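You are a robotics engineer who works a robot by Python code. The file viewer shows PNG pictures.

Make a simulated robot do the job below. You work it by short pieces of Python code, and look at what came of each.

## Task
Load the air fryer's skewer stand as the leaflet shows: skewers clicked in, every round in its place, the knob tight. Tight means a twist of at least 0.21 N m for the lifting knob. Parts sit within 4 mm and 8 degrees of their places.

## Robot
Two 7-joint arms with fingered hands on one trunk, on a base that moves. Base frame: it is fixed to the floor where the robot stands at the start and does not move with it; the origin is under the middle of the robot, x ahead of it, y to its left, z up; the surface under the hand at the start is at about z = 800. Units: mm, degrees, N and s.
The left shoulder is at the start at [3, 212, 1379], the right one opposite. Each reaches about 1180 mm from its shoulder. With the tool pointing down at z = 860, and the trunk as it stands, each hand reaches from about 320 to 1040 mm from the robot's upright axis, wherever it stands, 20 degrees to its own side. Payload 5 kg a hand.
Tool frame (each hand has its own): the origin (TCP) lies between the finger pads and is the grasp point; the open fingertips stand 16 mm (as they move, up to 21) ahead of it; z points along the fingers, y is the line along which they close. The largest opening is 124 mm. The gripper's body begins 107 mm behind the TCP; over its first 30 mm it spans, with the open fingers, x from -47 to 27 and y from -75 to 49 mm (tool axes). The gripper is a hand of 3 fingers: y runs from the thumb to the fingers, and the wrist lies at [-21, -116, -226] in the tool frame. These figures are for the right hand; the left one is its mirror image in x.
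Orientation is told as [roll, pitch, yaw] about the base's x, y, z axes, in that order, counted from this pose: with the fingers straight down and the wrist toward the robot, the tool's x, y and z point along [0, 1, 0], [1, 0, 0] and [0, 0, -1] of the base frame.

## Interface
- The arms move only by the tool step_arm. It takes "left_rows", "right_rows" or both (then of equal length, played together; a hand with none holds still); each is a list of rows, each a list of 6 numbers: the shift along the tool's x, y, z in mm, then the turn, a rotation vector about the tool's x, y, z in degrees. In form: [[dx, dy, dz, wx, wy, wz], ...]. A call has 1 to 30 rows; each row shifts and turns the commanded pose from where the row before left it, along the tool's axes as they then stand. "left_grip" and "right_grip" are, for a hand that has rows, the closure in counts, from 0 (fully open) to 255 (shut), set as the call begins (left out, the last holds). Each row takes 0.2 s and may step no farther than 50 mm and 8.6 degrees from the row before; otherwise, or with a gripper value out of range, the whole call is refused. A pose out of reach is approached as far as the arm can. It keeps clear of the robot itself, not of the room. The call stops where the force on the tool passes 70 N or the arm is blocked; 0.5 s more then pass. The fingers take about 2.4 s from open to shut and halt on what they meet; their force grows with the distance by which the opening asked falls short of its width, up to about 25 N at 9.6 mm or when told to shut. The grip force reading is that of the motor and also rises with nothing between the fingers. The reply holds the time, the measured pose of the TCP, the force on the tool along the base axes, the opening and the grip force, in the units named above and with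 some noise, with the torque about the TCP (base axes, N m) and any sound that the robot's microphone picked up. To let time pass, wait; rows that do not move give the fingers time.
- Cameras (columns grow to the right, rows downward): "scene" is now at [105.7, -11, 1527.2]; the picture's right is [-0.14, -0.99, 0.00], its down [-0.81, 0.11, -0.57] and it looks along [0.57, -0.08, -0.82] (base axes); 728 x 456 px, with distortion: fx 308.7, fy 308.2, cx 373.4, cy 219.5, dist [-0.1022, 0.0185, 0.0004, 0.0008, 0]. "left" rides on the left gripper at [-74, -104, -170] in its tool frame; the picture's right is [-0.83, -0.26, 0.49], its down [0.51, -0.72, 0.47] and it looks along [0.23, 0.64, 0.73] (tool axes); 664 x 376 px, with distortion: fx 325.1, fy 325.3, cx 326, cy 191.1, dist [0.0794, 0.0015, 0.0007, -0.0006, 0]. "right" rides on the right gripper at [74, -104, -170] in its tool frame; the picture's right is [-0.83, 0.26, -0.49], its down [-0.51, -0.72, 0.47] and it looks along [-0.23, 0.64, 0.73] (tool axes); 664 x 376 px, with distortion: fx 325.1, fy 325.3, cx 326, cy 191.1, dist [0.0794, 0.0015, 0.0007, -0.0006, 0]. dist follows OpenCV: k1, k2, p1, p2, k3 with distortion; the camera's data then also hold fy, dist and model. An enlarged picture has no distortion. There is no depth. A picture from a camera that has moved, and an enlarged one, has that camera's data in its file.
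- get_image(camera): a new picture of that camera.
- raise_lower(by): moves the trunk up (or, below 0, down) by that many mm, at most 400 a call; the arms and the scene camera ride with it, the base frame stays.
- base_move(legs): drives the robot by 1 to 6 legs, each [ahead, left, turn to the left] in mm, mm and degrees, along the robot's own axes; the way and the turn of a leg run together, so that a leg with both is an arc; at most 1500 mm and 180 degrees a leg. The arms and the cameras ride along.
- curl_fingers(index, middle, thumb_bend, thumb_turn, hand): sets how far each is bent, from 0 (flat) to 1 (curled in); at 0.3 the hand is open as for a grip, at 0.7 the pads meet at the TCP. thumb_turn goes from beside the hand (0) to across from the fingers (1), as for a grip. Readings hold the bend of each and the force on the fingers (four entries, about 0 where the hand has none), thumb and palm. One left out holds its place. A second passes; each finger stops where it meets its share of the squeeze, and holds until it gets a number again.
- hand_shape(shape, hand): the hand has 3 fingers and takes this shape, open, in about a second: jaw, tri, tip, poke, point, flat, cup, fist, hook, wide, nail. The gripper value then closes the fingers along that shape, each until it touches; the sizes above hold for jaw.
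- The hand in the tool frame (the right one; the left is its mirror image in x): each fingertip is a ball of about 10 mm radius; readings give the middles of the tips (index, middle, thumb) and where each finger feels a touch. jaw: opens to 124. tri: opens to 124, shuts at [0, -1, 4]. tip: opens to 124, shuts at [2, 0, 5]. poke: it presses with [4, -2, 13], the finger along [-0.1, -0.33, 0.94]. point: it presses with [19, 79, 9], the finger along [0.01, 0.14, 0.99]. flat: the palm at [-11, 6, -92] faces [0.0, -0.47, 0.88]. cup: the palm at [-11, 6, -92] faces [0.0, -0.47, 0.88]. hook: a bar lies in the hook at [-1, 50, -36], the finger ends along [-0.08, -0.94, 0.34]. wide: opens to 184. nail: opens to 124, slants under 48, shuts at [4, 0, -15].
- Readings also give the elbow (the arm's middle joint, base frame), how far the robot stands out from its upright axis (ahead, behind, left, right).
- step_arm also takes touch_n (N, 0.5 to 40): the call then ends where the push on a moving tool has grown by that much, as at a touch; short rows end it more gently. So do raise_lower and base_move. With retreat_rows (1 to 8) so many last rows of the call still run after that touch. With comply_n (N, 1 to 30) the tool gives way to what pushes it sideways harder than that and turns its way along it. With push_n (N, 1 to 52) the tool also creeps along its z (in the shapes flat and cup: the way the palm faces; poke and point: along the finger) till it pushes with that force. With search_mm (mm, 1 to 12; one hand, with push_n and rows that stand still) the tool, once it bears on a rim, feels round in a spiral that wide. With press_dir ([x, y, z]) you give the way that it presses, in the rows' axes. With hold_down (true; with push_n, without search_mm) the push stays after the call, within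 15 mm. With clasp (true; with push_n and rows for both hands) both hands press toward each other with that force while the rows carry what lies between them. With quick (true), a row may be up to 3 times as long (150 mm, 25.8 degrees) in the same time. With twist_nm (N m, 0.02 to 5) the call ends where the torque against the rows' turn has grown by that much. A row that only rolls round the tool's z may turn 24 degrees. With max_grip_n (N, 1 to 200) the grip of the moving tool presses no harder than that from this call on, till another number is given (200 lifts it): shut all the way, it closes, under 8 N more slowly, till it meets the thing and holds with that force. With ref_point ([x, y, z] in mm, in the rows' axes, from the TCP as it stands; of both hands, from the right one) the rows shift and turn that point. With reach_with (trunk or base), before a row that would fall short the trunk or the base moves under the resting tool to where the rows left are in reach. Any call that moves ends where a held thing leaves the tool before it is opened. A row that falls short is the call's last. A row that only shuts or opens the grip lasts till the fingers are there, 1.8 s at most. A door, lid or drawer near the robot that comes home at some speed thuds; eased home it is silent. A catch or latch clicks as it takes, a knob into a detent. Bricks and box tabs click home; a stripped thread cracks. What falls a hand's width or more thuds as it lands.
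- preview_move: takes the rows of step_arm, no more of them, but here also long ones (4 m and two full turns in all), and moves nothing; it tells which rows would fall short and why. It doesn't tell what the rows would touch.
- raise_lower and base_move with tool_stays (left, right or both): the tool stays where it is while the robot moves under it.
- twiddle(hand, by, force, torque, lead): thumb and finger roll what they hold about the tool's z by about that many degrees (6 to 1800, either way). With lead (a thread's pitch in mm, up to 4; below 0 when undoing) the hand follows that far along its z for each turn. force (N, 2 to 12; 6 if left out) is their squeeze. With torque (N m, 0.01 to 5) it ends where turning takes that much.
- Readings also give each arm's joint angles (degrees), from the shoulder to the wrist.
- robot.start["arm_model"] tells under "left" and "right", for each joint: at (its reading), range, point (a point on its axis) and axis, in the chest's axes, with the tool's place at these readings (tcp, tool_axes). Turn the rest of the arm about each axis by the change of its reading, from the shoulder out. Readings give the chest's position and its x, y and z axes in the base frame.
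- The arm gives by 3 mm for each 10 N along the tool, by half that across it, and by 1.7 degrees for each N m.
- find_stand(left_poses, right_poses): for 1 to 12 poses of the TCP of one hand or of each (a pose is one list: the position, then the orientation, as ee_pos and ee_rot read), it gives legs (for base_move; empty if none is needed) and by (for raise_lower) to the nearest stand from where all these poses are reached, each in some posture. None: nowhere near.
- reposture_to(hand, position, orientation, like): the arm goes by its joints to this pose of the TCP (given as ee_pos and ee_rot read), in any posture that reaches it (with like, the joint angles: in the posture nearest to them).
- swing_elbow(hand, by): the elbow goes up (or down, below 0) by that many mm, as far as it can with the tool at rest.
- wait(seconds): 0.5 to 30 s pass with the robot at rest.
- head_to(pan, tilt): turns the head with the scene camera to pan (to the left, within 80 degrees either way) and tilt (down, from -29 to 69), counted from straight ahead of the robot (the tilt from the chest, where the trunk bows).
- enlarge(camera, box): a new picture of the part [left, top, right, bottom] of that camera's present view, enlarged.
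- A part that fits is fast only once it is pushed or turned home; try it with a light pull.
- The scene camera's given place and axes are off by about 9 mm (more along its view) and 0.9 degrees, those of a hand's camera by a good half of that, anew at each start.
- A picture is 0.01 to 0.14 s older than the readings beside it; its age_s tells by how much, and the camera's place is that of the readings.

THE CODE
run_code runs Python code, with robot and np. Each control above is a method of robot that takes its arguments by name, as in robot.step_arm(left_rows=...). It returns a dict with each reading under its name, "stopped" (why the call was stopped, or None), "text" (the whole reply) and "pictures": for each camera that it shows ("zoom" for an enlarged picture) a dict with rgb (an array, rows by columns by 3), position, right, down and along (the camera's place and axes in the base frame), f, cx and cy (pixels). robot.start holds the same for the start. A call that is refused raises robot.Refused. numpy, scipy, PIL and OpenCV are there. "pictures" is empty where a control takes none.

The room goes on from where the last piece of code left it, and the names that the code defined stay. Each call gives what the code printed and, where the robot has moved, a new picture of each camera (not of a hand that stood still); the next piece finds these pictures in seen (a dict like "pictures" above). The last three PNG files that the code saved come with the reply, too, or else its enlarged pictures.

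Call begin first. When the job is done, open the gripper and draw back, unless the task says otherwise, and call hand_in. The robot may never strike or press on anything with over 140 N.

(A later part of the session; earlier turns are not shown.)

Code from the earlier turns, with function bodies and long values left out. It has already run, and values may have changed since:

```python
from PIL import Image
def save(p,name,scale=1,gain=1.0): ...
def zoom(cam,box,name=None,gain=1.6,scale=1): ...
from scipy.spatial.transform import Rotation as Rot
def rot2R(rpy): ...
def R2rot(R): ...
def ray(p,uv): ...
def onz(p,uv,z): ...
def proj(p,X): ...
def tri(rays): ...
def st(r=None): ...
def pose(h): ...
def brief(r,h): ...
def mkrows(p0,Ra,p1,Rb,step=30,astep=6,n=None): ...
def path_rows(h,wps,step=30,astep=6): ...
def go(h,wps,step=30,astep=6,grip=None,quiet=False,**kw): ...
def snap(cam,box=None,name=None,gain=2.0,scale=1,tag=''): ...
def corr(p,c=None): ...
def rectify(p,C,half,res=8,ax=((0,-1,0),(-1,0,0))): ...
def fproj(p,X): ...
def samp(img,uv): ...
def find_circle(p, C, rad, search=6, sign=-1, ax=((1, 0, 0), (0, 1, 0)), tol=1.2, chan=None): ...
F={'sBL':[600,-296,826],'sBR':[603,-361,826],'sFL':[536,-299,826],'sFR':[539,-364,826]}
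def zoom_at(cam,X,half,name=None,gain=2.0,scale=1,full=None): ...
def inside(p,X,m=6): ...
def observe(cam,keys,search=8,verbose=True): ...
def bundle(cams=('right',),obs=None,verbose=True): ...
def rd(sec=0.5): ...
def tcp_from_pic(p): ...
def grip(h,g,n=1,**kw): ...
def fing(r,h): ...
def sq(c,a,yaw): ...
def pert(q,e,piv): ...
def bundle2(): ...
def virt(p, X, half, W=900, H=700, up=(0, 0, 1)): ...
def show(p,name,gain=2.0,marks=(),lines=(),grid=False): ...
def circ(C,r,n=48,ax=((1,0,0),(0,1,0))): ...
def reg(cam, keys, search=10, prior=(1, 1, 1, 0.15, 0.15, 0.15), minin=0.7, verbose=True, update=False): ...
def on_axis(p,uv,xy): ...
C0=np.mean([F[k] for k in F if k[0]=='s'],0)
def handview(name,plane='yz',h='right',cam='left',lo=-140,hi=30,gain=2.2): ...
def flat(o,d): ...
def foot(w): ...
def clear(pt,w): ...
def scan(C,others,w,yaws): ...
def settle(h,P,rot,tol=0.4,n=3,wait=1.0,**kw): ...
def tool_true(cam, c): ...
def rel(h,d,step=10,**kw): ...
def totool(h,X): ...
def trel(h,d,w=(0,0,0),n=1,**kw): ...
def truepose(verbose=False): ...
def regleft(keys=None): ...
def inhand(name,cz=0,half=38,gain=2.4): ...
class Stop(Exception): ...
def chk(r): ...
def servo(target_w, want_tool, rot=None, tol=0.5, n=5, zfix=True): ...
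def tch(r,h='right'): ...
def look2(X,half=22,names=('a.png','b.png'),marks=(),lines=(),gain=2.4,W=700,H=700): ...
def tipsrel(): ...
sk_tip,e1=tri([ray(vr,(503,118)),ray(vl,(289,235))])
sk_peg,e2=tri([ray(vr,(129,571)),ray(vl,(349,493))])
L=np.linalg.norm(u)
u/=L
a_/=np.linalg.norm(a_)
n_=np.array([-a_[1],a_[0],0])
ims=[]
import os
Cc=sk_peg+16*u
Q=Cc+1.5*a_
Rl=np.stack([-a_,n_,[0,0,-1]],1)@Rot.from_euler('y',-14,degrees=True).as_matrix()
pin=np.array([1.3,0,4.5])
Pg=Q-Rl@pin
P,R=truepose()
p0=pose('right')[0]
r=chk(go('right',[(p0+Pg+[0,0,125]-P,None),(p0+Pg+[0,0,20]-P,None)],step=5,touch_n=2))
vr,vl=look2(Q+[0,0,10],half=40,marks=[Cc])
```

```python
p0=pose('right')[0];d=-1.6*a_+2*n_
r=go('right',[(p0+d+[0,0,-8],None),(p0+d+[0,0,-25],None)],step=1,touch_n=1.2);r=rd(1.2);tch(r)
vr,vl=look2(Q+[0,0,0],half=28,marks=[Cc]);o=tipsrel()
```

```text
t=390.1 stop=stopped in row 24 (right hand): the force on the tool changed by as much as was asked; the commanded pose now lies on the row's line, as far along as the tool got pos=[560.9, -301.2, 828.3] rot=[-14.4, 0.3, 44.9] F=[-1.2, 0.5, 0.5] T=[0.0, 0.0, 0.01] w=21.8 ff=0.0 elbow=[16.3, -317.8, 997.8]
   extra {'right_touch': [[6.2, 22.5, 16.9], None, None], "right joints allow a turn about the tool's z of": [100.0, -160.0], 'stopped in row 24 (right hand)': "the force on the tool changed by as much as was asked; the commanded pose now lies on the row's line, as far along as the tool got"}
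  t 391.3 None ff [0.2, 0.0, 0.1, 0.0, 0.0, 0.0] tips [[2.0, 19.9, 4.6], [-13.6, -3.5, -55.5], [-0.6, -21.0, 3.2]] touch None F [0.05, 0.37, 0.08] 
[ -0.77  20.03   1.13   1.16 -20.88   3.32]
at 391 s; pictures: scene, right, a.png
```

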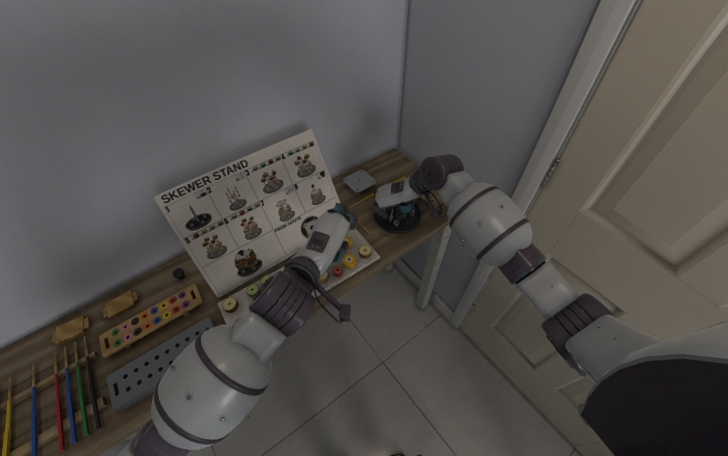

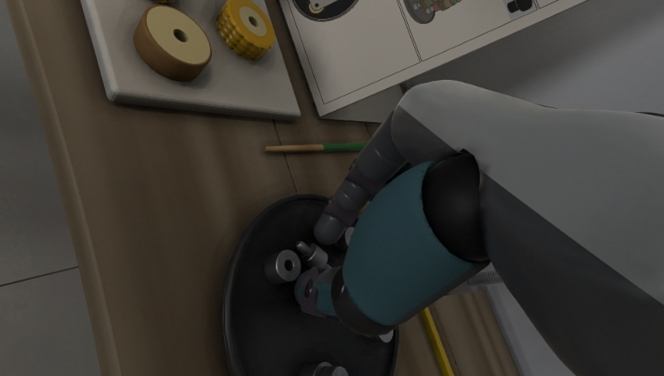

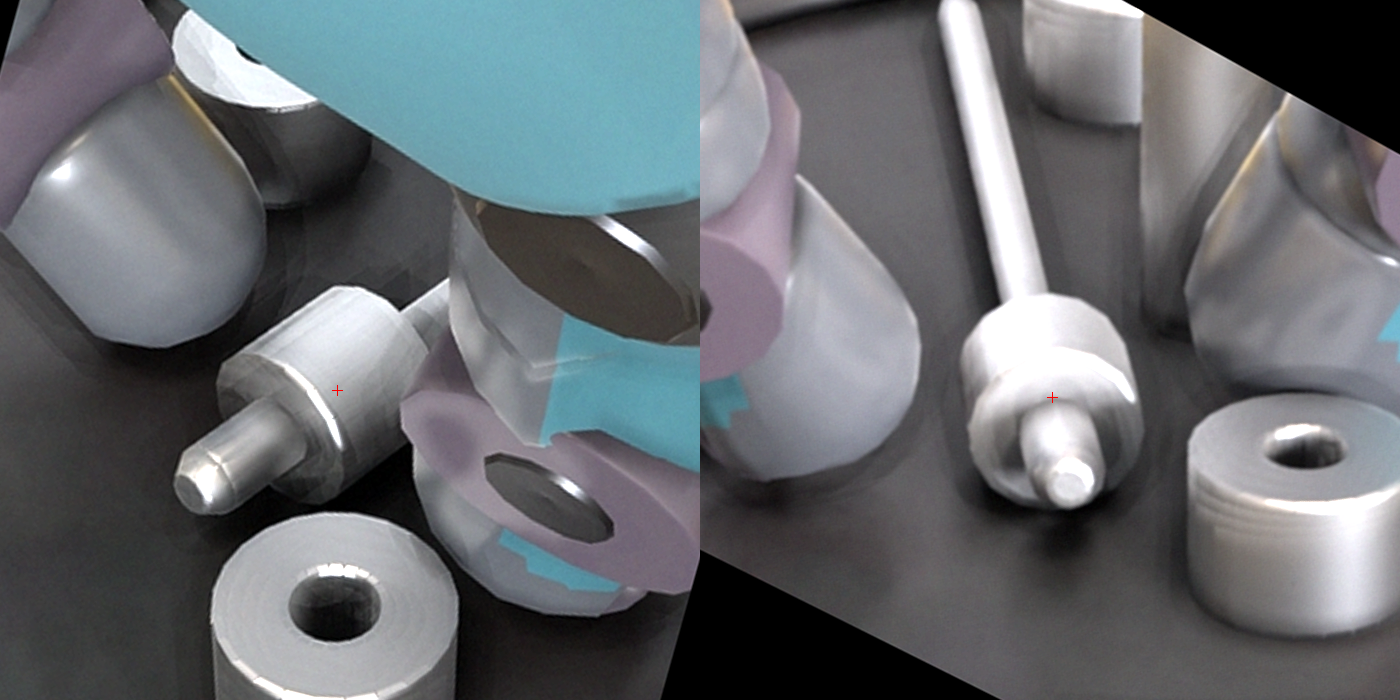

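```python
r=trel('right',[0,0,0],[-2.5,0,0],n=2);r=rd(1);tch(r);o=tipsrel()
r=grip('right',255,8,max_grip_n=6);tch(r);r=rd(1);tch(r);o=tipsrel()
vr,vl=look2(Q+[0,0,0],half=28,marks=[Cc])
```

```text
t 393.0 None ff [0.1, 0.0, 0.0, 0.0, 0.0, 0.1] tips [[2.0, 19.9, 4.6], [-13.6, -3.5, -55.5], [-0.6, -21.0, 3.2]] touch None F [0.01, 0.16, -0.28] 
[ -0.96  19.67   2.06   1.31 -21.26   2.54]
  t 395.8 None ff [3.7, 0.1, 0.1, 0.1, 3.7, 0.1] tips [[2.8, 12.9, 5.1], [-13.0, -3.5, -68.3], [0.5, -12.7, 2.6]] touch [[4.1, 5.7, 8.7], None, [2.0, -5.8, 7.6]] F [0.14, -0.09, 0.52] 
  t 396.8 None ff [3.8, 0.1, 0.0, 0.1, 3.9, 0.0] tips [[3.0, 12.0, 5.4], [-13.0, -2.8, -67.2], [0.3, -13.8, 3.0]] touch [[3.5, 5.7, 8.5], None, [2.6, -6.5, 7.9]] F [-0.07, -0.04, 1.08] 
[ -3.14  11.07   0.57  -1.06 -14.82   2.61]
at 397 s; pictures: scene, right, a.png
```

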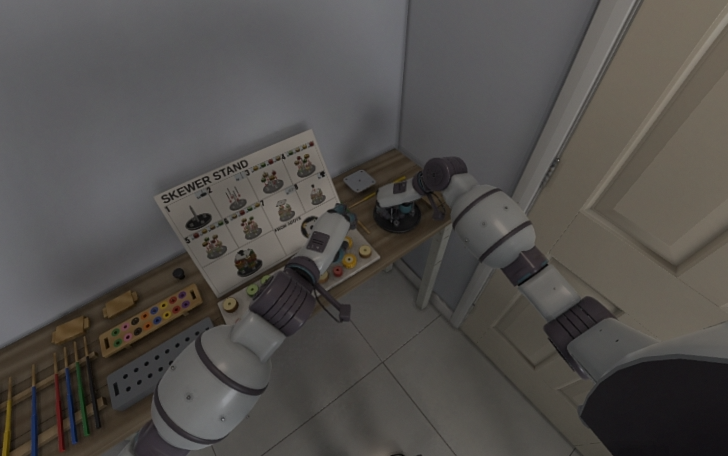

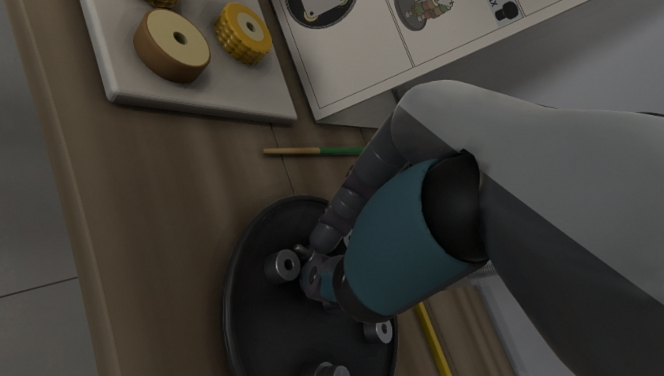

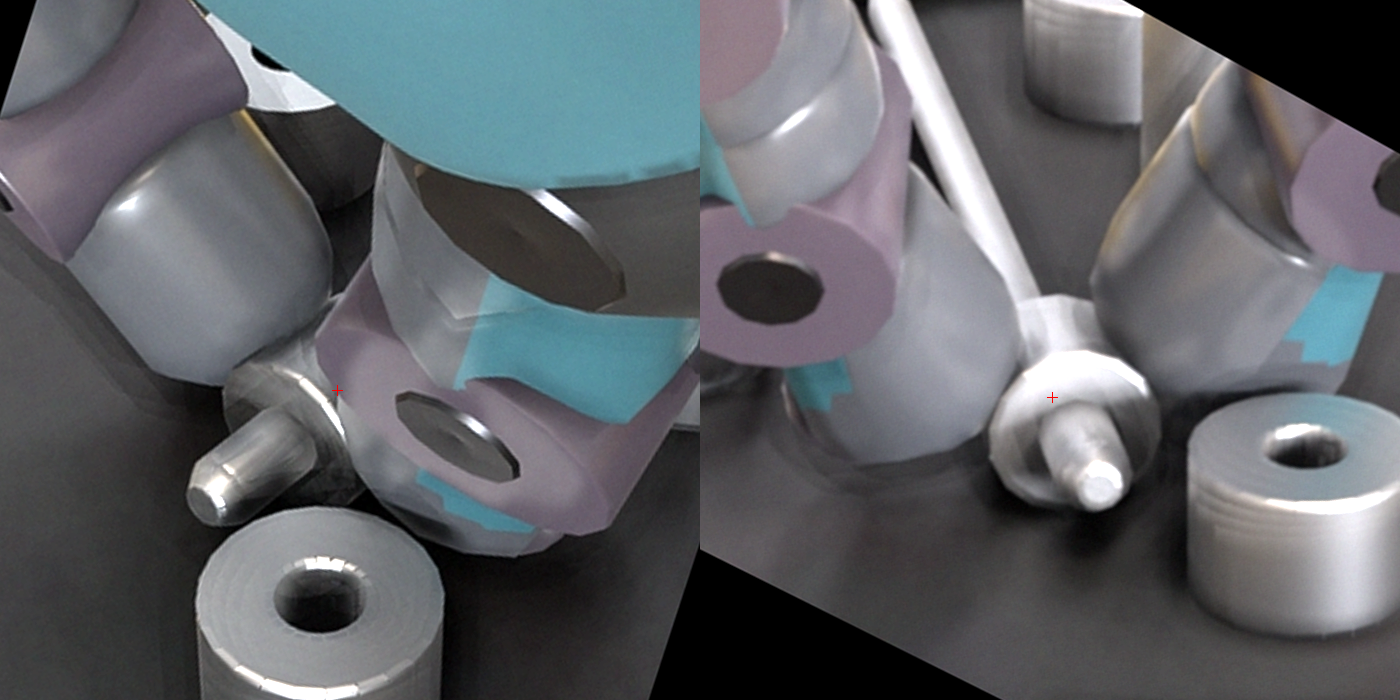

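```python
r=rel('right',[0,0,4],step=1);tch(r)
for i in range(3): r=rd(2);tch(r)
vr,vl=look2(Q+[0,0,0],half=28,marks=[Cc])
```

```text
t=398.1 stop=None pos=[560.7, -301.7, 832.5] rot=[-14.6, -2.1, 45.4] F=[-0.3, 0.6, 0.9] T=[0.04, 0.03, 0.01] w=6.2 ff=5.0 elbow=[10.3, -321.6, 998.9]
   extra {'right_touch': [[4.4, 5.4, 9.9], None, [4.2, -4.0, 9.6]], "right joints allow a turn about the tool's z of": [110.0, -160.0]}
  t 398.1 None ff [2.0, 0.0, 0.0, 0.1, 1.7, 0.0] tips [[3.3, 10.3, 3.6], [-13.0, -2.8, -67.2], [1.6, -9.9, 2.2]] touch [[4.4, 5.4, 9.9], None, [4.2, -4.0, 9.6]] F None 
  t 400.1 None ff [2.2, 0.1, 0.0, 0.1, 1.5, 0.0] tips [[3.3, 10.3, 3.6], [-13.0, -2.8, -67.2], [1.0, -9.9, 2.3]] touch [[5.1, 4.9, 10.1], None, [2.6, -3.3, 9.0]] F [0.16, 0.64, 1.66] 
  t 402.1 None ff [2.2, 0.0, 0.1, 0.0, 1.6, 0.0] tips [[3.3, 10.3, 3.6], [-13.0, -2.8, -67.2], [1.0, -9.9, 2.3]] touch [[5.2, 3.9, 11.1], None, [2.7, -4.0, 9.3]] F [0.02, 0.69, 1.72] 
  t 404.1 None ff [2.2, 0.1, 0.0, 0.0, 1.5, 0.1] tips [[3.3, 10.3, 3.6], [-13.0, -2.8, -67.2], [1.0, -9.9, 2.3]] touch [[5.4, 3.8, 10.1], None, [3.0, -4.1, 9.3]] F [0.08, 0.38, 1.83]
at 404 s; pictures: scene, right, a.png
```

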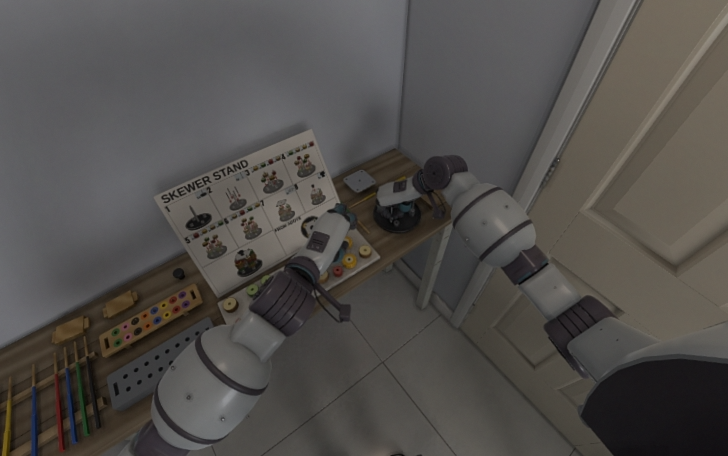

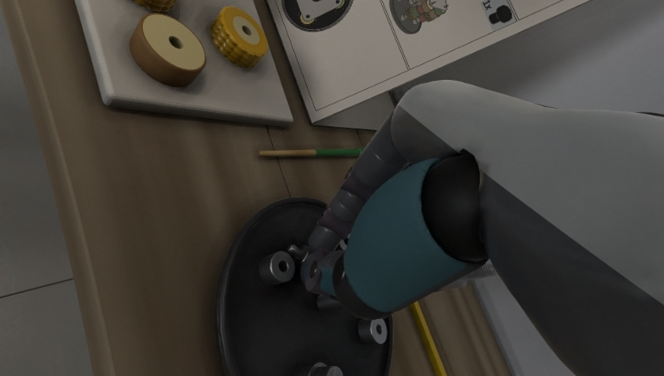

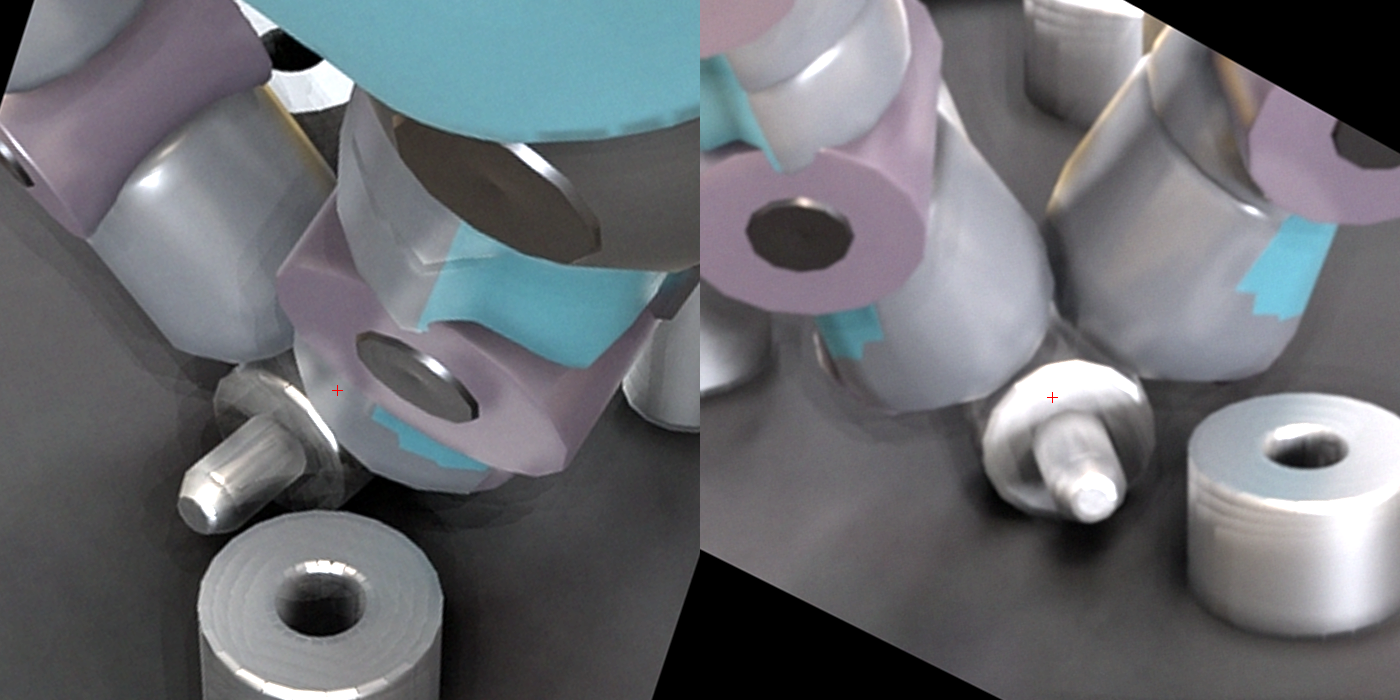

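```python
r=grip('right',211,3,max_grip_n=200);tch(r)
r=chk(rel('right',[0,0,135],step=8,touch_n=3,quiet=True))
chk(go('right',[([510,-390,965],[0,0,-10])],step=20,astep=5,quiet=True));rd(1.5)
vr,vl=look2(np.array([578,-320,815]),half=70,lines=[circ([C0[0],C0[1],812.5],64),circ([C0[0],C0[1],816],68)],W=800,H=700)
```

```text
t 405.6 None ff [0.0, 0.1, 0.0, 0.1, 0.0, 0.0] tips [[1.8, 21.4, 4.9], [-13.1, -5.0, -57.6], [0.2, -21.2, 4.7]] touch None F [0.12, 0.01, 1.02]
at 416 s; pictures: scene, right, a.png
```

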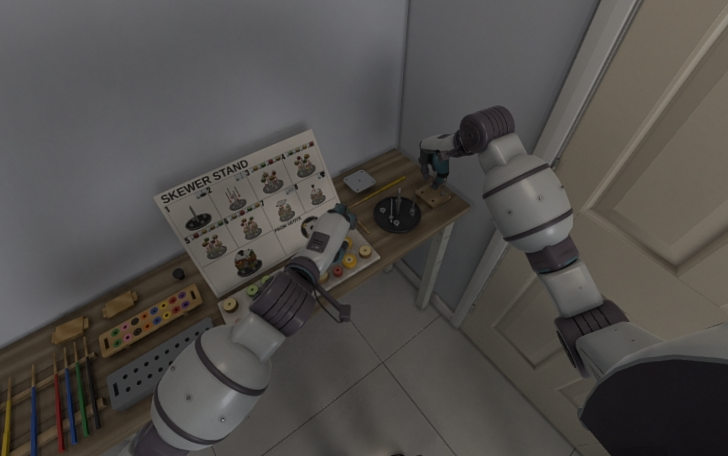

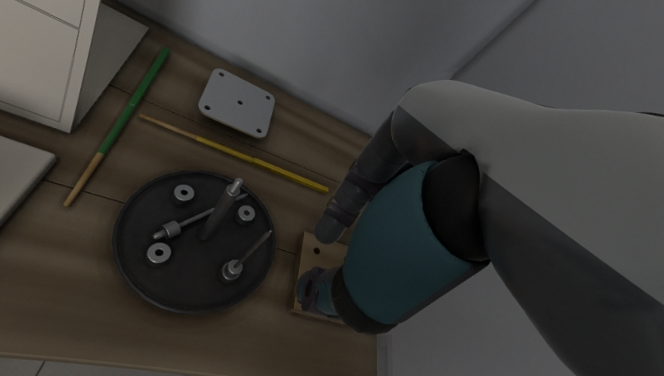

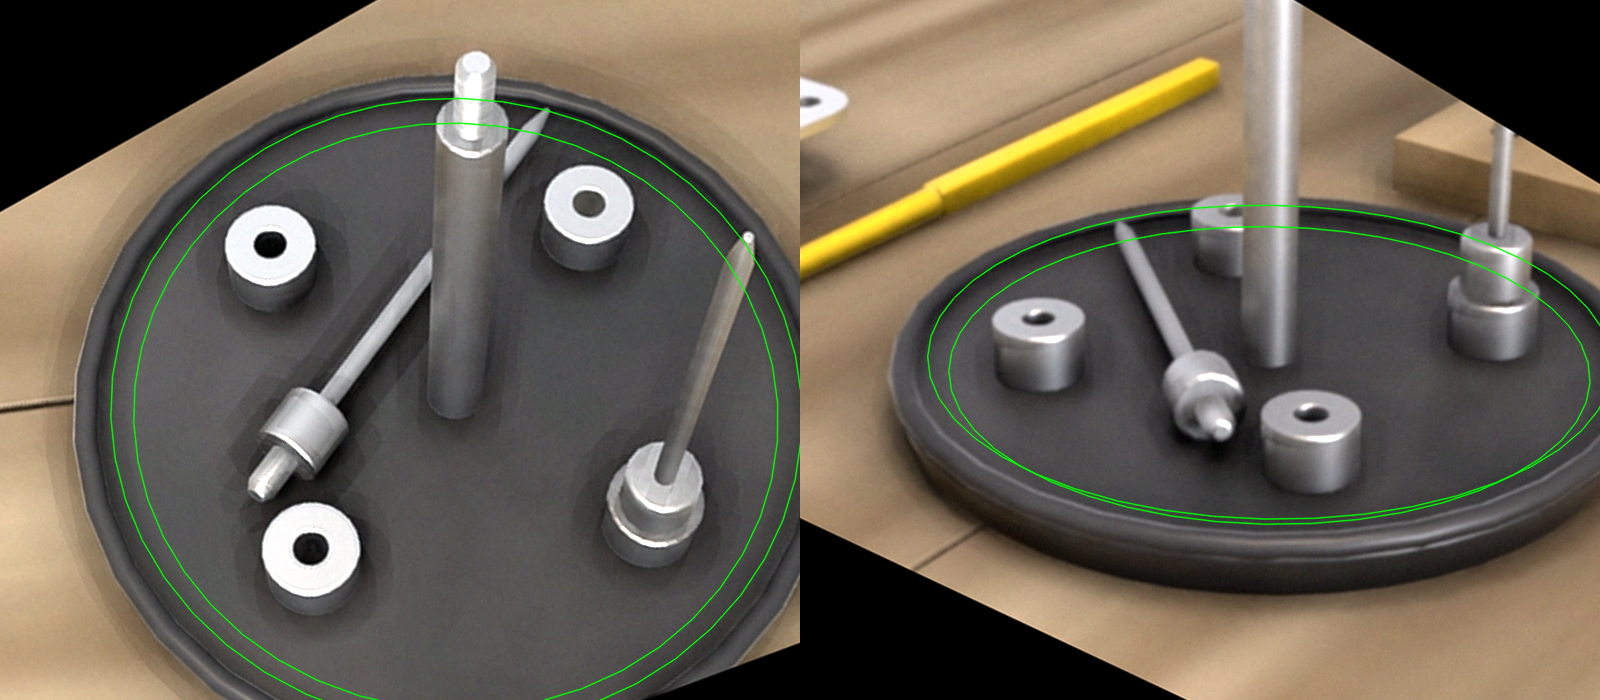

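```python
sk_tip,e1=tri([ray(vr,(547,111)),ray(vl,(319,223))]);sk_peg,e2=tri([ray(vr,(260,492)),ray(vl,(421,430))])
u=(sk_tip-sk_peg);L=np.linalg.norm(u);u/=L
a_=np.array([u[0],u[1],0]);a_/=np.linalg.norm(a_);n_=np.array([-a_[1],a_[0],0])
print(sk_tip,e1,sk_peg,e2,L,u,np.degrees(np.arctan2(u[1],u[0])))
for k,X in [('post',C0)]+[(k,F[k]) for k in F if k[0]=='s']: print(k,(X-sk_tip)@a_,(X-sk_tip)@n_)
def sph(c,r,n=120):
    i=np.arange(n)+.5;ph=np.arccos(1-2*i/n);th=np.pi*(1+5**.5)*i
    return np.array(c)+r*np.stack([np.cos(th)*np.sin(ph),np.sin(th)*np.sin(ph),np.cos(ph)],1)
def cap(a,b,r): return np.vstack([sph(np.array(a)+(np.array(b)-np.array(a))*t,r) for t in np.linspace(0,1,6)])
def cylx(c,r,hw): return np.vstack([circ(np.array(c)+[x,0,0],r,24,((0,1,0),(0,0,1))) for x in np.linspace(-hw,hw,5)])
def box(x0,x1,y0,y1,z0,z1): return np.array([[x,y,z] for x in np.linspace(x0,x1,9) for y in np.linspace(y0,y1,13) for z in np.linspace(z0,z1,5)])
def nailhand(e):  # e: half opening beyond touching
    return dict(itip=cap([5,8.5+e,-14.3],[5,32+e,-18.5],8.5),idip=cylx([5,32+e,-18.5],9.8,10),imid=cap([5,32+e,-18.5],[7,51+e*.8,-40],9),ipip=cylx([7,51+e*.8,-40],11,11),iprox=cap([7,51+e*.8,-40],[11,48,-92],11),
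      ttip=cap([3.5,-10+e*-1,-16.5],[3.5,-36-e,-21.5],10.5),tk=cylx([3.5,-36-e,-21.5],11.5,13),tmid=cap([3.5,-36-e,-21.5],[3,-47-e*.6,-58],11),tball=sph([3,-47-e*.6,-58],16),tbase=box(-14,32,-66,-20,-112,-75),
      mid=np.vstack([cylx([-13,5,-39],9.8,10),sph([-13,-4,-57],8.7),cylx([-13,40,-45],11,11),cap([-13,40,-45],[-12,48,-92],11)]),palm=box(-40,27,-10,50,-125,-92))
def cyl_d(P,c,r,ztop):
    dr=np.hypot(P[:,0]-c[0],P[:,1]-c[1])-r;dz=np.maximum(P[:,2]-ztop,0)
    return np.where(dr>0,np.hypot(dr,dz),np.where(dz>0,dz,dr)).min()
def obst():
    O=[('post',C0,5.3,925)]+[(k,F[k],9,824.3) for k in F if k[0]=='s']+[('colFR',F['sFR'],7,836.3),('rodFR',F['sFR'],1.8,923.5)]
    return O
def evalg(s,tilt,dyaw,e,flip=False):
    Qs=sk_tip-s*u;Qs[2]=812.5
    Rz=Rot.from_euler('z',dyaw,degrees=True).as_matrix()
    R=Rz@np.stack([-a_,n_,[0,0,-1]],1)@Rot.from_euler('y',tilt,degrees=True).as_matrix()
    M=R@np.diag([1,-1,1]) if flip else R
    P=Qs+[0,0,6*abs(np.sin(np.radians(tilt)))]-M@np.array([4.3,0,-4]);res=[]
    for ee in(e,0):
        for nm,pts in nailhand(ee).items():
            W=P+pts@M.T
            res+=[(round(cyl_d(W,c,r,zt),1),nm,k) for k,c,r,zt in obst()]
            if nm in('idip','tk'):res.append((round(W[:,2].min()-812.5,1),nm,'floor'))
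    res.sort();return res,P,R
out=[]
for s in list(range(30,56,2))+[8,12,16,20,76,80,84,88,92]:
    best=[]
    for tilt in(-20,-15,-10,10,13,16,20):
        for dy in(-8,-4,0,4,8):
            res,_,_=evalg(s,tilt,dy,7);best.append((res[0][0],tilt,dy,res[:3]))
    best.sort(key=lambda b:-b[0]);print(s,best[0])
```

```text
[ 632.03 -356.98  814.47] [0.12465437638638242, 0.1246543763862607] [ 548.41 -290.36  819.99] [0.045048836486800935, 0.045048836486946686] 107.04583471068909 [ 0.78 -0.62 -0.05] -38.545551558005826
post -66.36881654323845 -18.48688034241874
sBL -63.397280780480514 27.30698679972087
sBR -20.574949401098795 -21.45841610517664
sFL -112.16268368537808 -15.515344579660836
sFR -69.34035230599638 -64.28074748455835
30 (np.float64(-4.3), -20, -4, [(np.float64(-4.3), 'tbase', 'post'), (np.float64(-4.3), 'tbase', 'post'), (np.float64(-3.8), 'ttip', 'sBR')])
32 (np.float64(-3.8), -20, 0, [(np.float64(-3.8), 'tbase', 'post'), (np.float64(-3.8), 'tbase', 'post'), (np.float64(-3.1), 'ttip', 'sBR')])
34 (np.float64(-2.3), -20, 4, [(np.float64(-2.3), 'ttip', 'sBR'), (np.float64(-1.5), 'tbase', 'post'), (np.float64(-1.5), 'tbase', 'post')])
36 (np.float64(-1.6), -20, 4, [(np.float64(-1.6), 'tbase', 'post'), (np.float64(-1.6), 'tbase', 'post'), (np.float64(-1.3), 'tbase', 'rodFR')])
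38 (np.float64(-1.7), -20, 8, [(np.float64(-1.7), 'idip', 'sBL'), (np.float64(-0.9), 'palm', 'post'), (np.float64(-0.9), 'palm', 'post')])
40 (np.float64(-0.1), 10, -8, [(np.float64(-0.1), 'ttip', 'sBR'), (np.float64(0.2), 'ttip', 'sBR'), (np.float64(0.9), 'tk', 'sBR')])
42 (np.float64(1.6), 10, -8, [(np.float64(1.6), 'tbase', 'post'), (np.float64(1.6), 'tbase', 'post'), (np.float64(1.8), 'tbase', 'rodFR')])
44 (np.float64(2.7), 13, -8, [(np.float64(2.7), 'tk', 'sBR'), (np.float64(3.3), 'ttip', 'sBR'), (np.float64(3.3), 'ttip', 'sBR')])
46 (np.float64(3.6), 16, -8, [(np.float64(3.6), 'idip', 'floor'), (np.float64(3.6), 'idip', 'floor'), (np.float64(3.6), 'tk', 'floor')])
48 (np.float64(2.3), 20, -8, [(np.float64(2.3), 'idip', 'sBL'), (np.float64(3.0), 'tk', 'floor'), (np.float64(3.0), 'tk', 'floor')])
50 (np.float64(0.3), 20, -8, [(np.float64(0.3), 'idip', 'sBL'), (np.float64(3.0), 'tk', 'floor'), (np.float64(3.0), 'tk', 'floor')])
52 (np.float64(-1.7), 20, -8, [(np.float64(-1.7), 'idip', 'sBL'), (np.float64(1.4), 'ttip', 'post'), (np.float64(1.5), 'idip', 'sBL')])
54 (np.float64(-3.6), 20, -8, [(np.float64(-3.6), 'idip', 'sBL'), (np.float64(-0.6), 'ttip', 'post'), (np.float64(-0.4), 'itip', 'sBL')])
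8 (np.float64(1.3), 20, 8, [(np.float64(1.3), 'ttip', 'sBR'), (np.float64(2.2), 'ttip', 'sBR'), (np.float64(3.0), 'tk', 'floor')])
12 (np.float64(-2.0), 20, 8, [(np.float64(-2.0), 'ttip', 'sBR'), (np.float64(-0.9), 'ttip', 'sBR'), (np.float64(2.1), 'tk', 'sBR')])
16 (np.float64(-6.0), 20, 8, [(np.float64(-6.0), 'ttip', 'sBR'), (np.float64(-4.4), 'ttip', 'sBR'), (np.float64(1.0), 'tk', 'sBR')])
20 (np.float64(-8.0), 16, 4, [(np.float64(-8.0), 'ttip', 'sBR'), (np.float64(-8.0), 'ttip', 'sBR'), (np.float64(-0.5), 'tk', 'sBR')])
76 (np.float64(-3.2), -20, 0, [(np.float64(-3.2), 'idip', 'sBL'), (np.float64(-2.5), 'ttip', 'post'), (np.float64(-1.9), 'ttip', 'post')])
80 (np.float64(0.7), -20, 0, [(np.float64(0.7), 'idip', 'sBL'), (np.float64(1.4), 'ttip', 'post'), (np.float64(1.9), 'ttip', 'post')])
84 (np.float64(3.2), -15, 0, [(np.float64(3.2), 'palm', 'post'), (np.float64(3.2), 'palm', 'post'), (np.float64(3.3), 'idip', 'floor')])
88 (np.float64(3.8), -10, 4, [(np.float64(3.8), 'idip', 'floor'), (np.float64(3.8), 'idip', 'floor'), (np.float64(4.5), 'tk', 'colFR')])
92 (np.float64(1.8), -10, 8, [(np.float64(1.8), 'ttip', 'sFL'), (np.float64(2.1), 'ttip', 'sFL'), (np.float64(3.8), 'idip', 'floor')])
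at 416 s; pictures: none, as the robot has not moved
```

```python
res,Pg,Rl=evalg(45,13,-7,7);print(res[:6],Pg,R2rot(Rl))
Q=sk_tip-45*u
r=st(robot.hand_shape(shape='nail',hand='right'));r=grip('right',226,4);tch(r)
chk(go('right',[([560,-350,965],None),(Pg+[0,0,140],Rl)],step=15,astep=4,quiet=True));rd(1.5)
P,R=truepose();print(P-Pg)
p0=pose('right')[0]
r=chk(go('right',[(p0+Pg+[0,0,130]-P,Rl),(p0+Pg+[0,0,16]-P,None)],step=5,touch_n=2));rd(1.2)
vr,vl=look2(Q+[0,0,15],half=45,marks=[Q]);o=tipsrel();P,R=truepose();print(P-Pg,R2rot(R))
```

```text
[(np.float64(2.8), 'tbase', 'post'), (np.float64(2.8), 'tbase', 'post'), (np.float64(3.1), 'tk', 'sBR'), (np.float64(3.6), 'tbase', 'rodFR'), (np.float64(3.6), 'tbase', 'rodFR'), (np.float64(3.8), 'idip', 'floor')] [ 599.18 -331.32  808.98] [13.    0.   44.45]
  t 419.9 None ff [0.0, 0.1, 0.0, 0.0, 0.0, 0.0] tips [[5.0, 16.6, -13.1], [-13.5, -5.6, -56.6], [3.2, -17.9, -17.3]] touch None F [0.05, -0.18, -0.1] 
[  2.63  -0.19 140.94]
t=431.3 stop=None pos=[597.7, -330.5, 825.0] rot=[12.8, -0.1, 44.6] F=[-0.2, -0.5, -0.5] T=[0.0, 0.02, 0.03] w=12.9 ff=0.1 elbow=[149.9, -310.7, 1051.9]
   extra {"right joints allow a turn about the tool's z of": [200.0, -40.0]}
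[  1.29  16.9   22.69  -0.16 -17.68  26.29]
[-1.17  1.73 16.57] [12.83 -0.16 44.6 ]
at 432 s; pictures: scene, right, a.png
```

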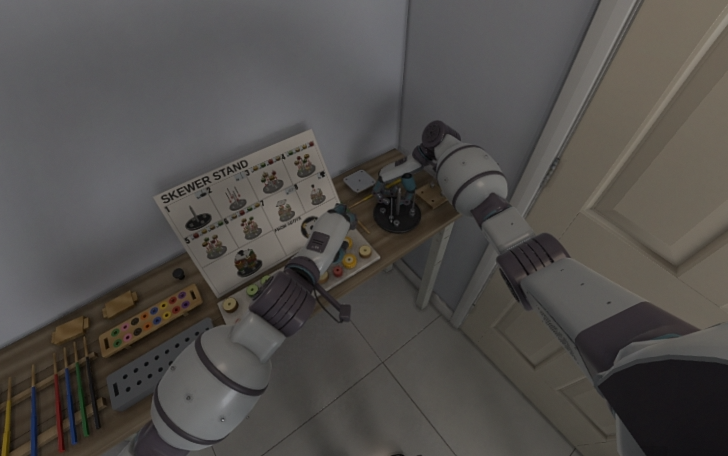

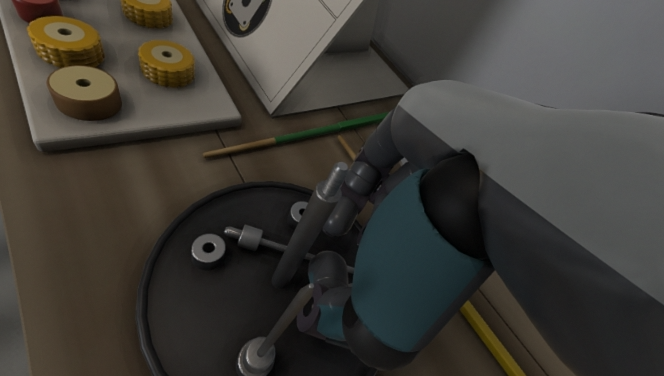

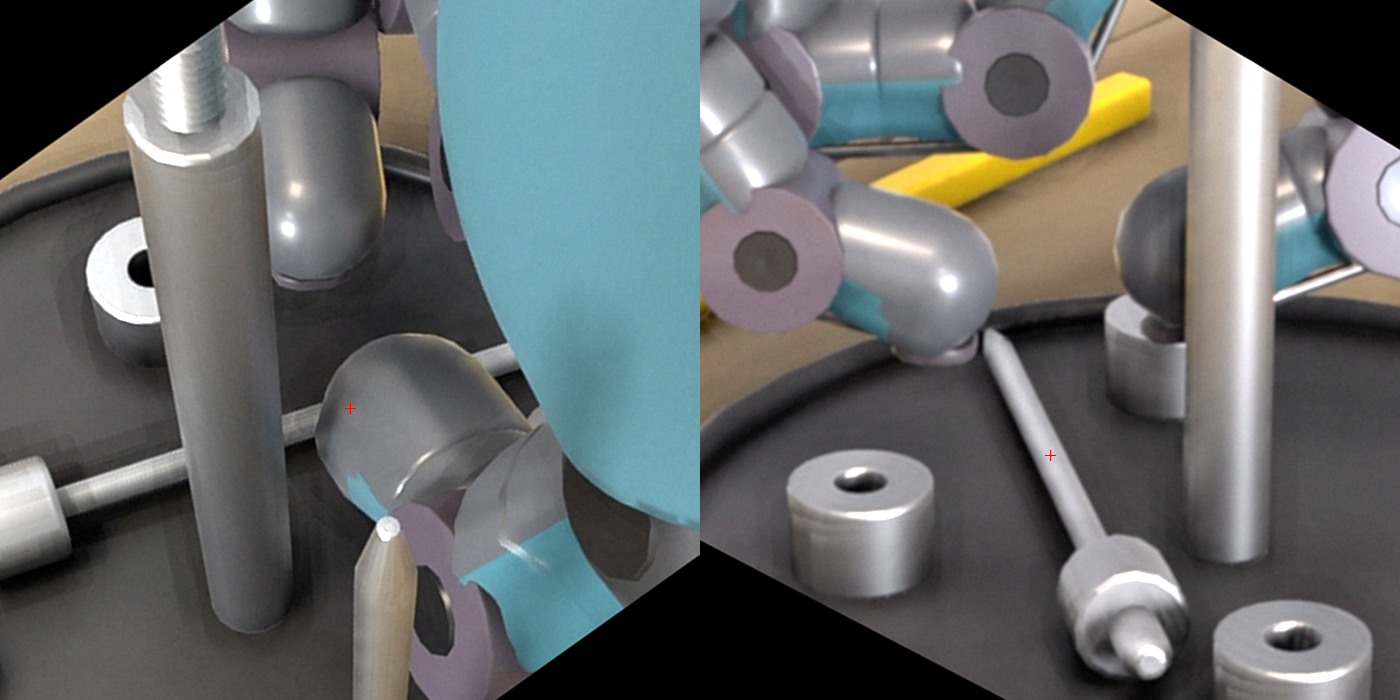

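```python
p0=pose('right')[0];d=(Pg-P)*[1,1,0]*0.8
r=go('right',[(p0+d+[0,0,-3],None),(p0+d+[0,0,-20],None)],step=1,touch_n=1.5);r=rd(1.2);tch(r)
vr,vl=look2(Q+[0,0,8],half=35,marks=[Q]);o=tipsrel();P,R=truepose();print(P-Pg,R2rot(R))
```

```text
t=437.1 stop=None pos=[599.1, -332.3, 804.5] rot=[12.8, -0.1, 44.6] F=[-0.4, -0.2, 0.4] T=[-0.02, -0.01, 0.0] w=12.9 ff=0.0 elbow=[151.7, -306.4, 1056.7]
   extra {"right joints allow a turn about the tool's z of": [190.0, -30.0]}
  t 438.3 None ff [0.0, 0.1, 0.0, 0.0, 0.1, 0.0] tips [[5.0, 16.6, -13.1], [-13.5, -5.6, -56.6], [3.2, -17.9, -17.3]] touch None F [0.14, 0.12, -0.05] 
[  3.64  16.35   1.17   2.16 -18.23   4.79]
[ 0.31 -0.15 -4.95] [12.82 -0.13 44.55]
at 438 s; pictures: scene, right, a.png
```

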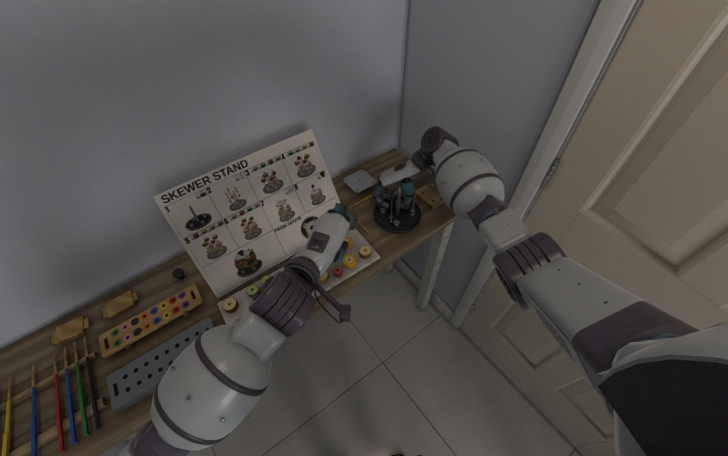

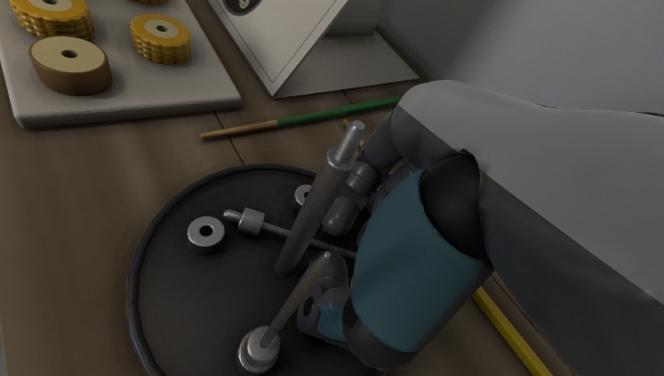

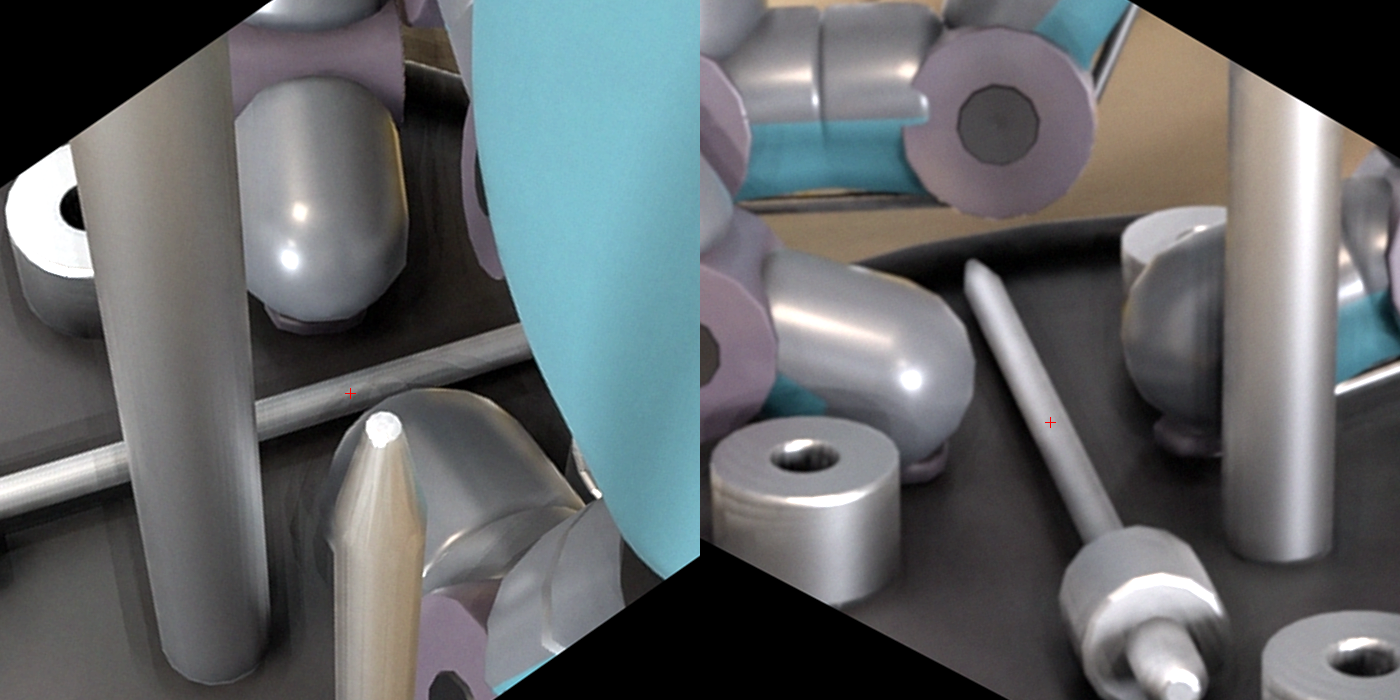

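```python
P0,R0_=pose('right');pd=[float(x) for x in R0_.T@np.array([0,0,-1.])]
r=st(robot.step_arm(right_rows=[[0]*6]*6,push_n=3,press_dir=pd));brief(r,'right');tch(r)
r=st(robot.step_arm(right_rows=[[0]*6]*8,push_n=3,press_dir=pd,right_grip=255,max_grip_n=5));brief(r,'right');tch(r)
r=rd(0.5);tch(r)
vr,vl=look2(Q+[0,0,8],half=35,marks=[Q])
```

```text
t=439.7 stop=None pos=[599.1, -332.4, 804.3] rot=[12.7, -0.1, 44.6] F=[-1.2, 0.6, 2.7] T=[-0.03, -0.01, -0.04] w=13.8 ff=0.1 elbow=[151.7, -306.4, 1056.7]
   extra {'left_mean force': [-0.06, 0.13, -0.2], 'right_mean force': [-0.4, -0.31, 2.8], 'right_touch': [None, None, [-2.5, -9.5, -5.8]], "right joints allow a turn about the tool's z of": [190.0, -30.0]}
  t 439.7 None ff [0.1, 0.0, 0.1, 0.1, 3.1, 0.0] tips [[5.0, 16.6, -13.1], [-13.5, -5.6, -56.6], [2.8, -18.2, -16.1]] touch [None, None, [-2.5, -9.5, -5.8]] F [-0.4, -0.31, 2.8] 
t=441.8 stop=None pos=[598.7, -330.9, 804.6] rot=[12.8, -0.2, 44.6] F=[1.1, 0.4, 3.3] T=[-0.04, -0.01, -0.03] w=0.2 ff=4.7 elbow=[154.8, -303.8, 1053.2]
   extra {'left_mean force': [0.05, 0.02, 0.07], 'right_mean force': [-0.07, -0.13, 2.71], 'right_touch': [[4.9, -0.3, -10.0], None, [0.9, -2.7, -9.5]], "right joints allow a turn about the tool's z of": [190.0, -30.0]}
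  t 441.8 None ff [3.8, 0.0, 0.0, 0.0, 4.4, 0.0] tips [[6.0, 6.8, -13.8], [-11.6, -4.9, -68.0], [2.7, -11.1, -17.7]] touch [[4.9, -0.3, -10.0], None, [0.9, -2.7, -9.5]] F [-0.07, -0.13, 2.71] 
  t 442.3 None ff [3.8, 0.0, 0.0, 0.0, 4.3, 0.0] tips [[6.0, 6.8, -13.8], [-12.2, -4.6, -69.4], [2.7, -11.1, -17.7]] touch [[5.1, 0.1, -10.1], None, [1.3, -2.6, -10.4]] F [-0.32, -0.06, 2.99]
at 442 s; pictures: scene, right, a.png
```

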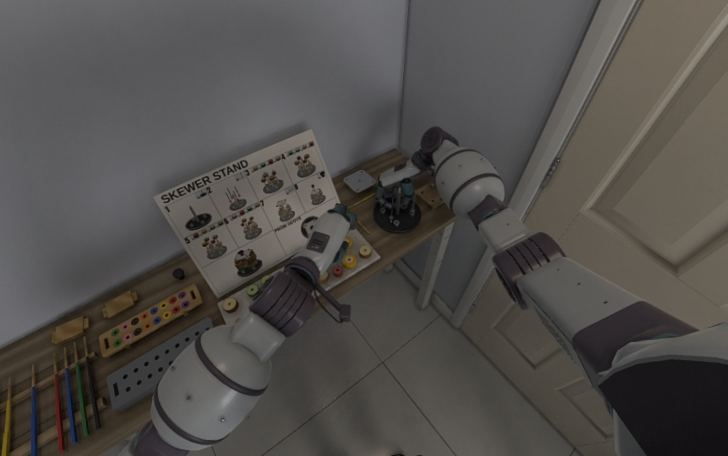

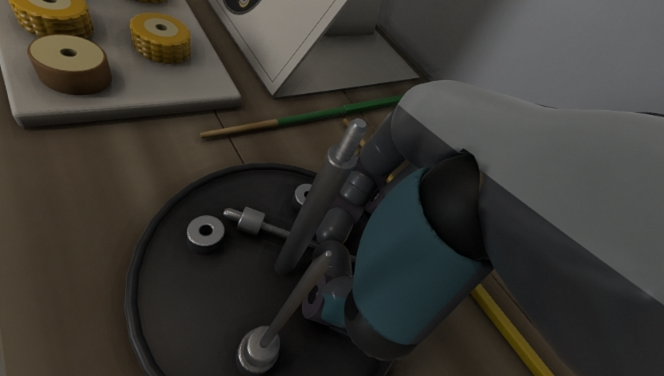

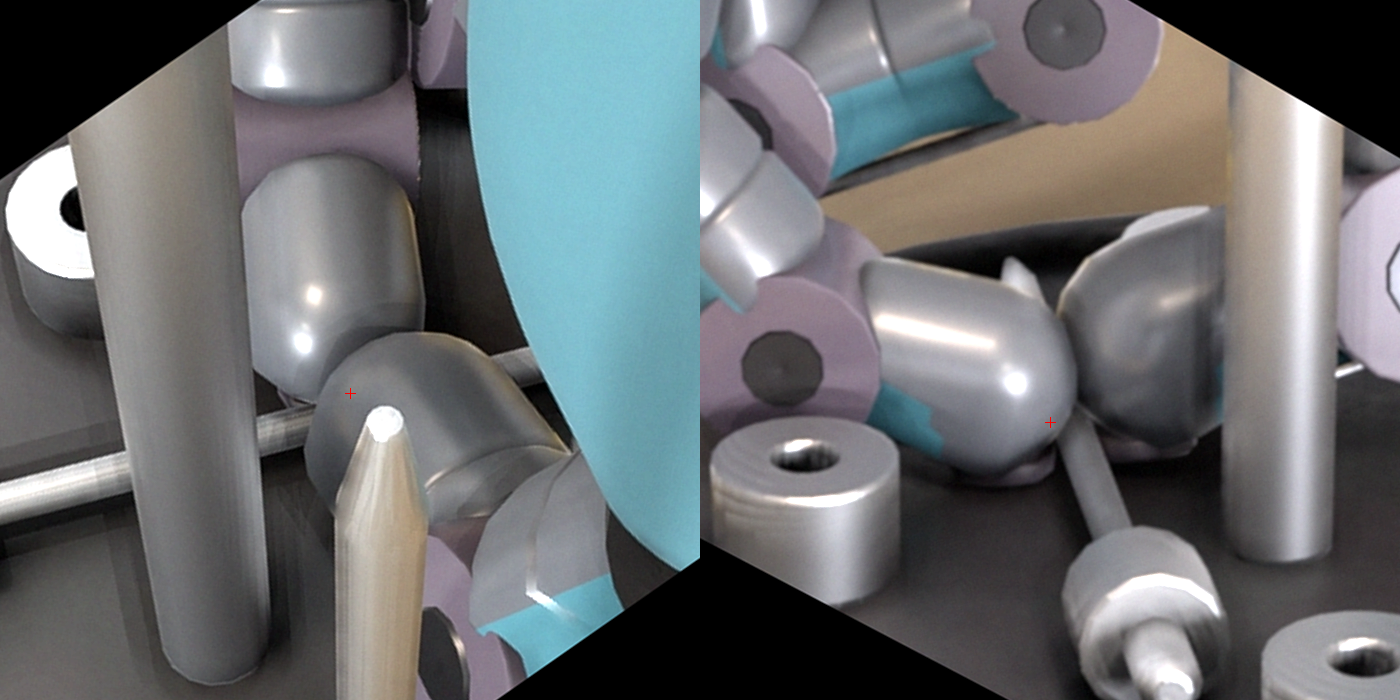

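```python
r=rel('right',[0,0,9],step=1.5);tch(r)
r=rd(2);tch(r)
vr,vl=look2(sk_tip-55*u+[0,0,8],half=55,marks=[sk_tip,sk_peg])
```

```text
t=443.8 stop=None pos=[598.3, -332.3, 813.3] rot=[12.7, -0.1, 44.6] F=[0.2, -0.2, -0.2] T=[0.0, -0.01, 0.03] w=0.2 ff=2.6 elbow=[154.4, -307.2, 1056.2]
   extra {'right_touch': [[5.0, -0.2, -8.1], None, [4.1, -2.9, -7.4]], "right joints allow a turn about the tool's z of": [190.0, -30.0]}
  t 443.8 None ff [1.6, 0.0, 0.0, 0.1, 1.5, 0.0] tips [[5.9, 7.0, -14.3], [-11.4, -4.1, -65.2], [2.7, -9.9, -17.1]] touch [[5.0, -0.2, -8.1], None, [4.1, -2.9, -7.4]] F None 
  t 445.8 None ff [1.3, 0.0, 0.0, 0.0, 0.0, 0.0] tips [[6.6, 4.3, -14.5], [-11.4, -4.1, -65.2], [3.1, -8.9, -16.7]] touch [[4.8, -1.1, -6.5], None, None] F [0.04, -0.12, 0.07]
at 446 s; pictures: scene, right, a.png
```

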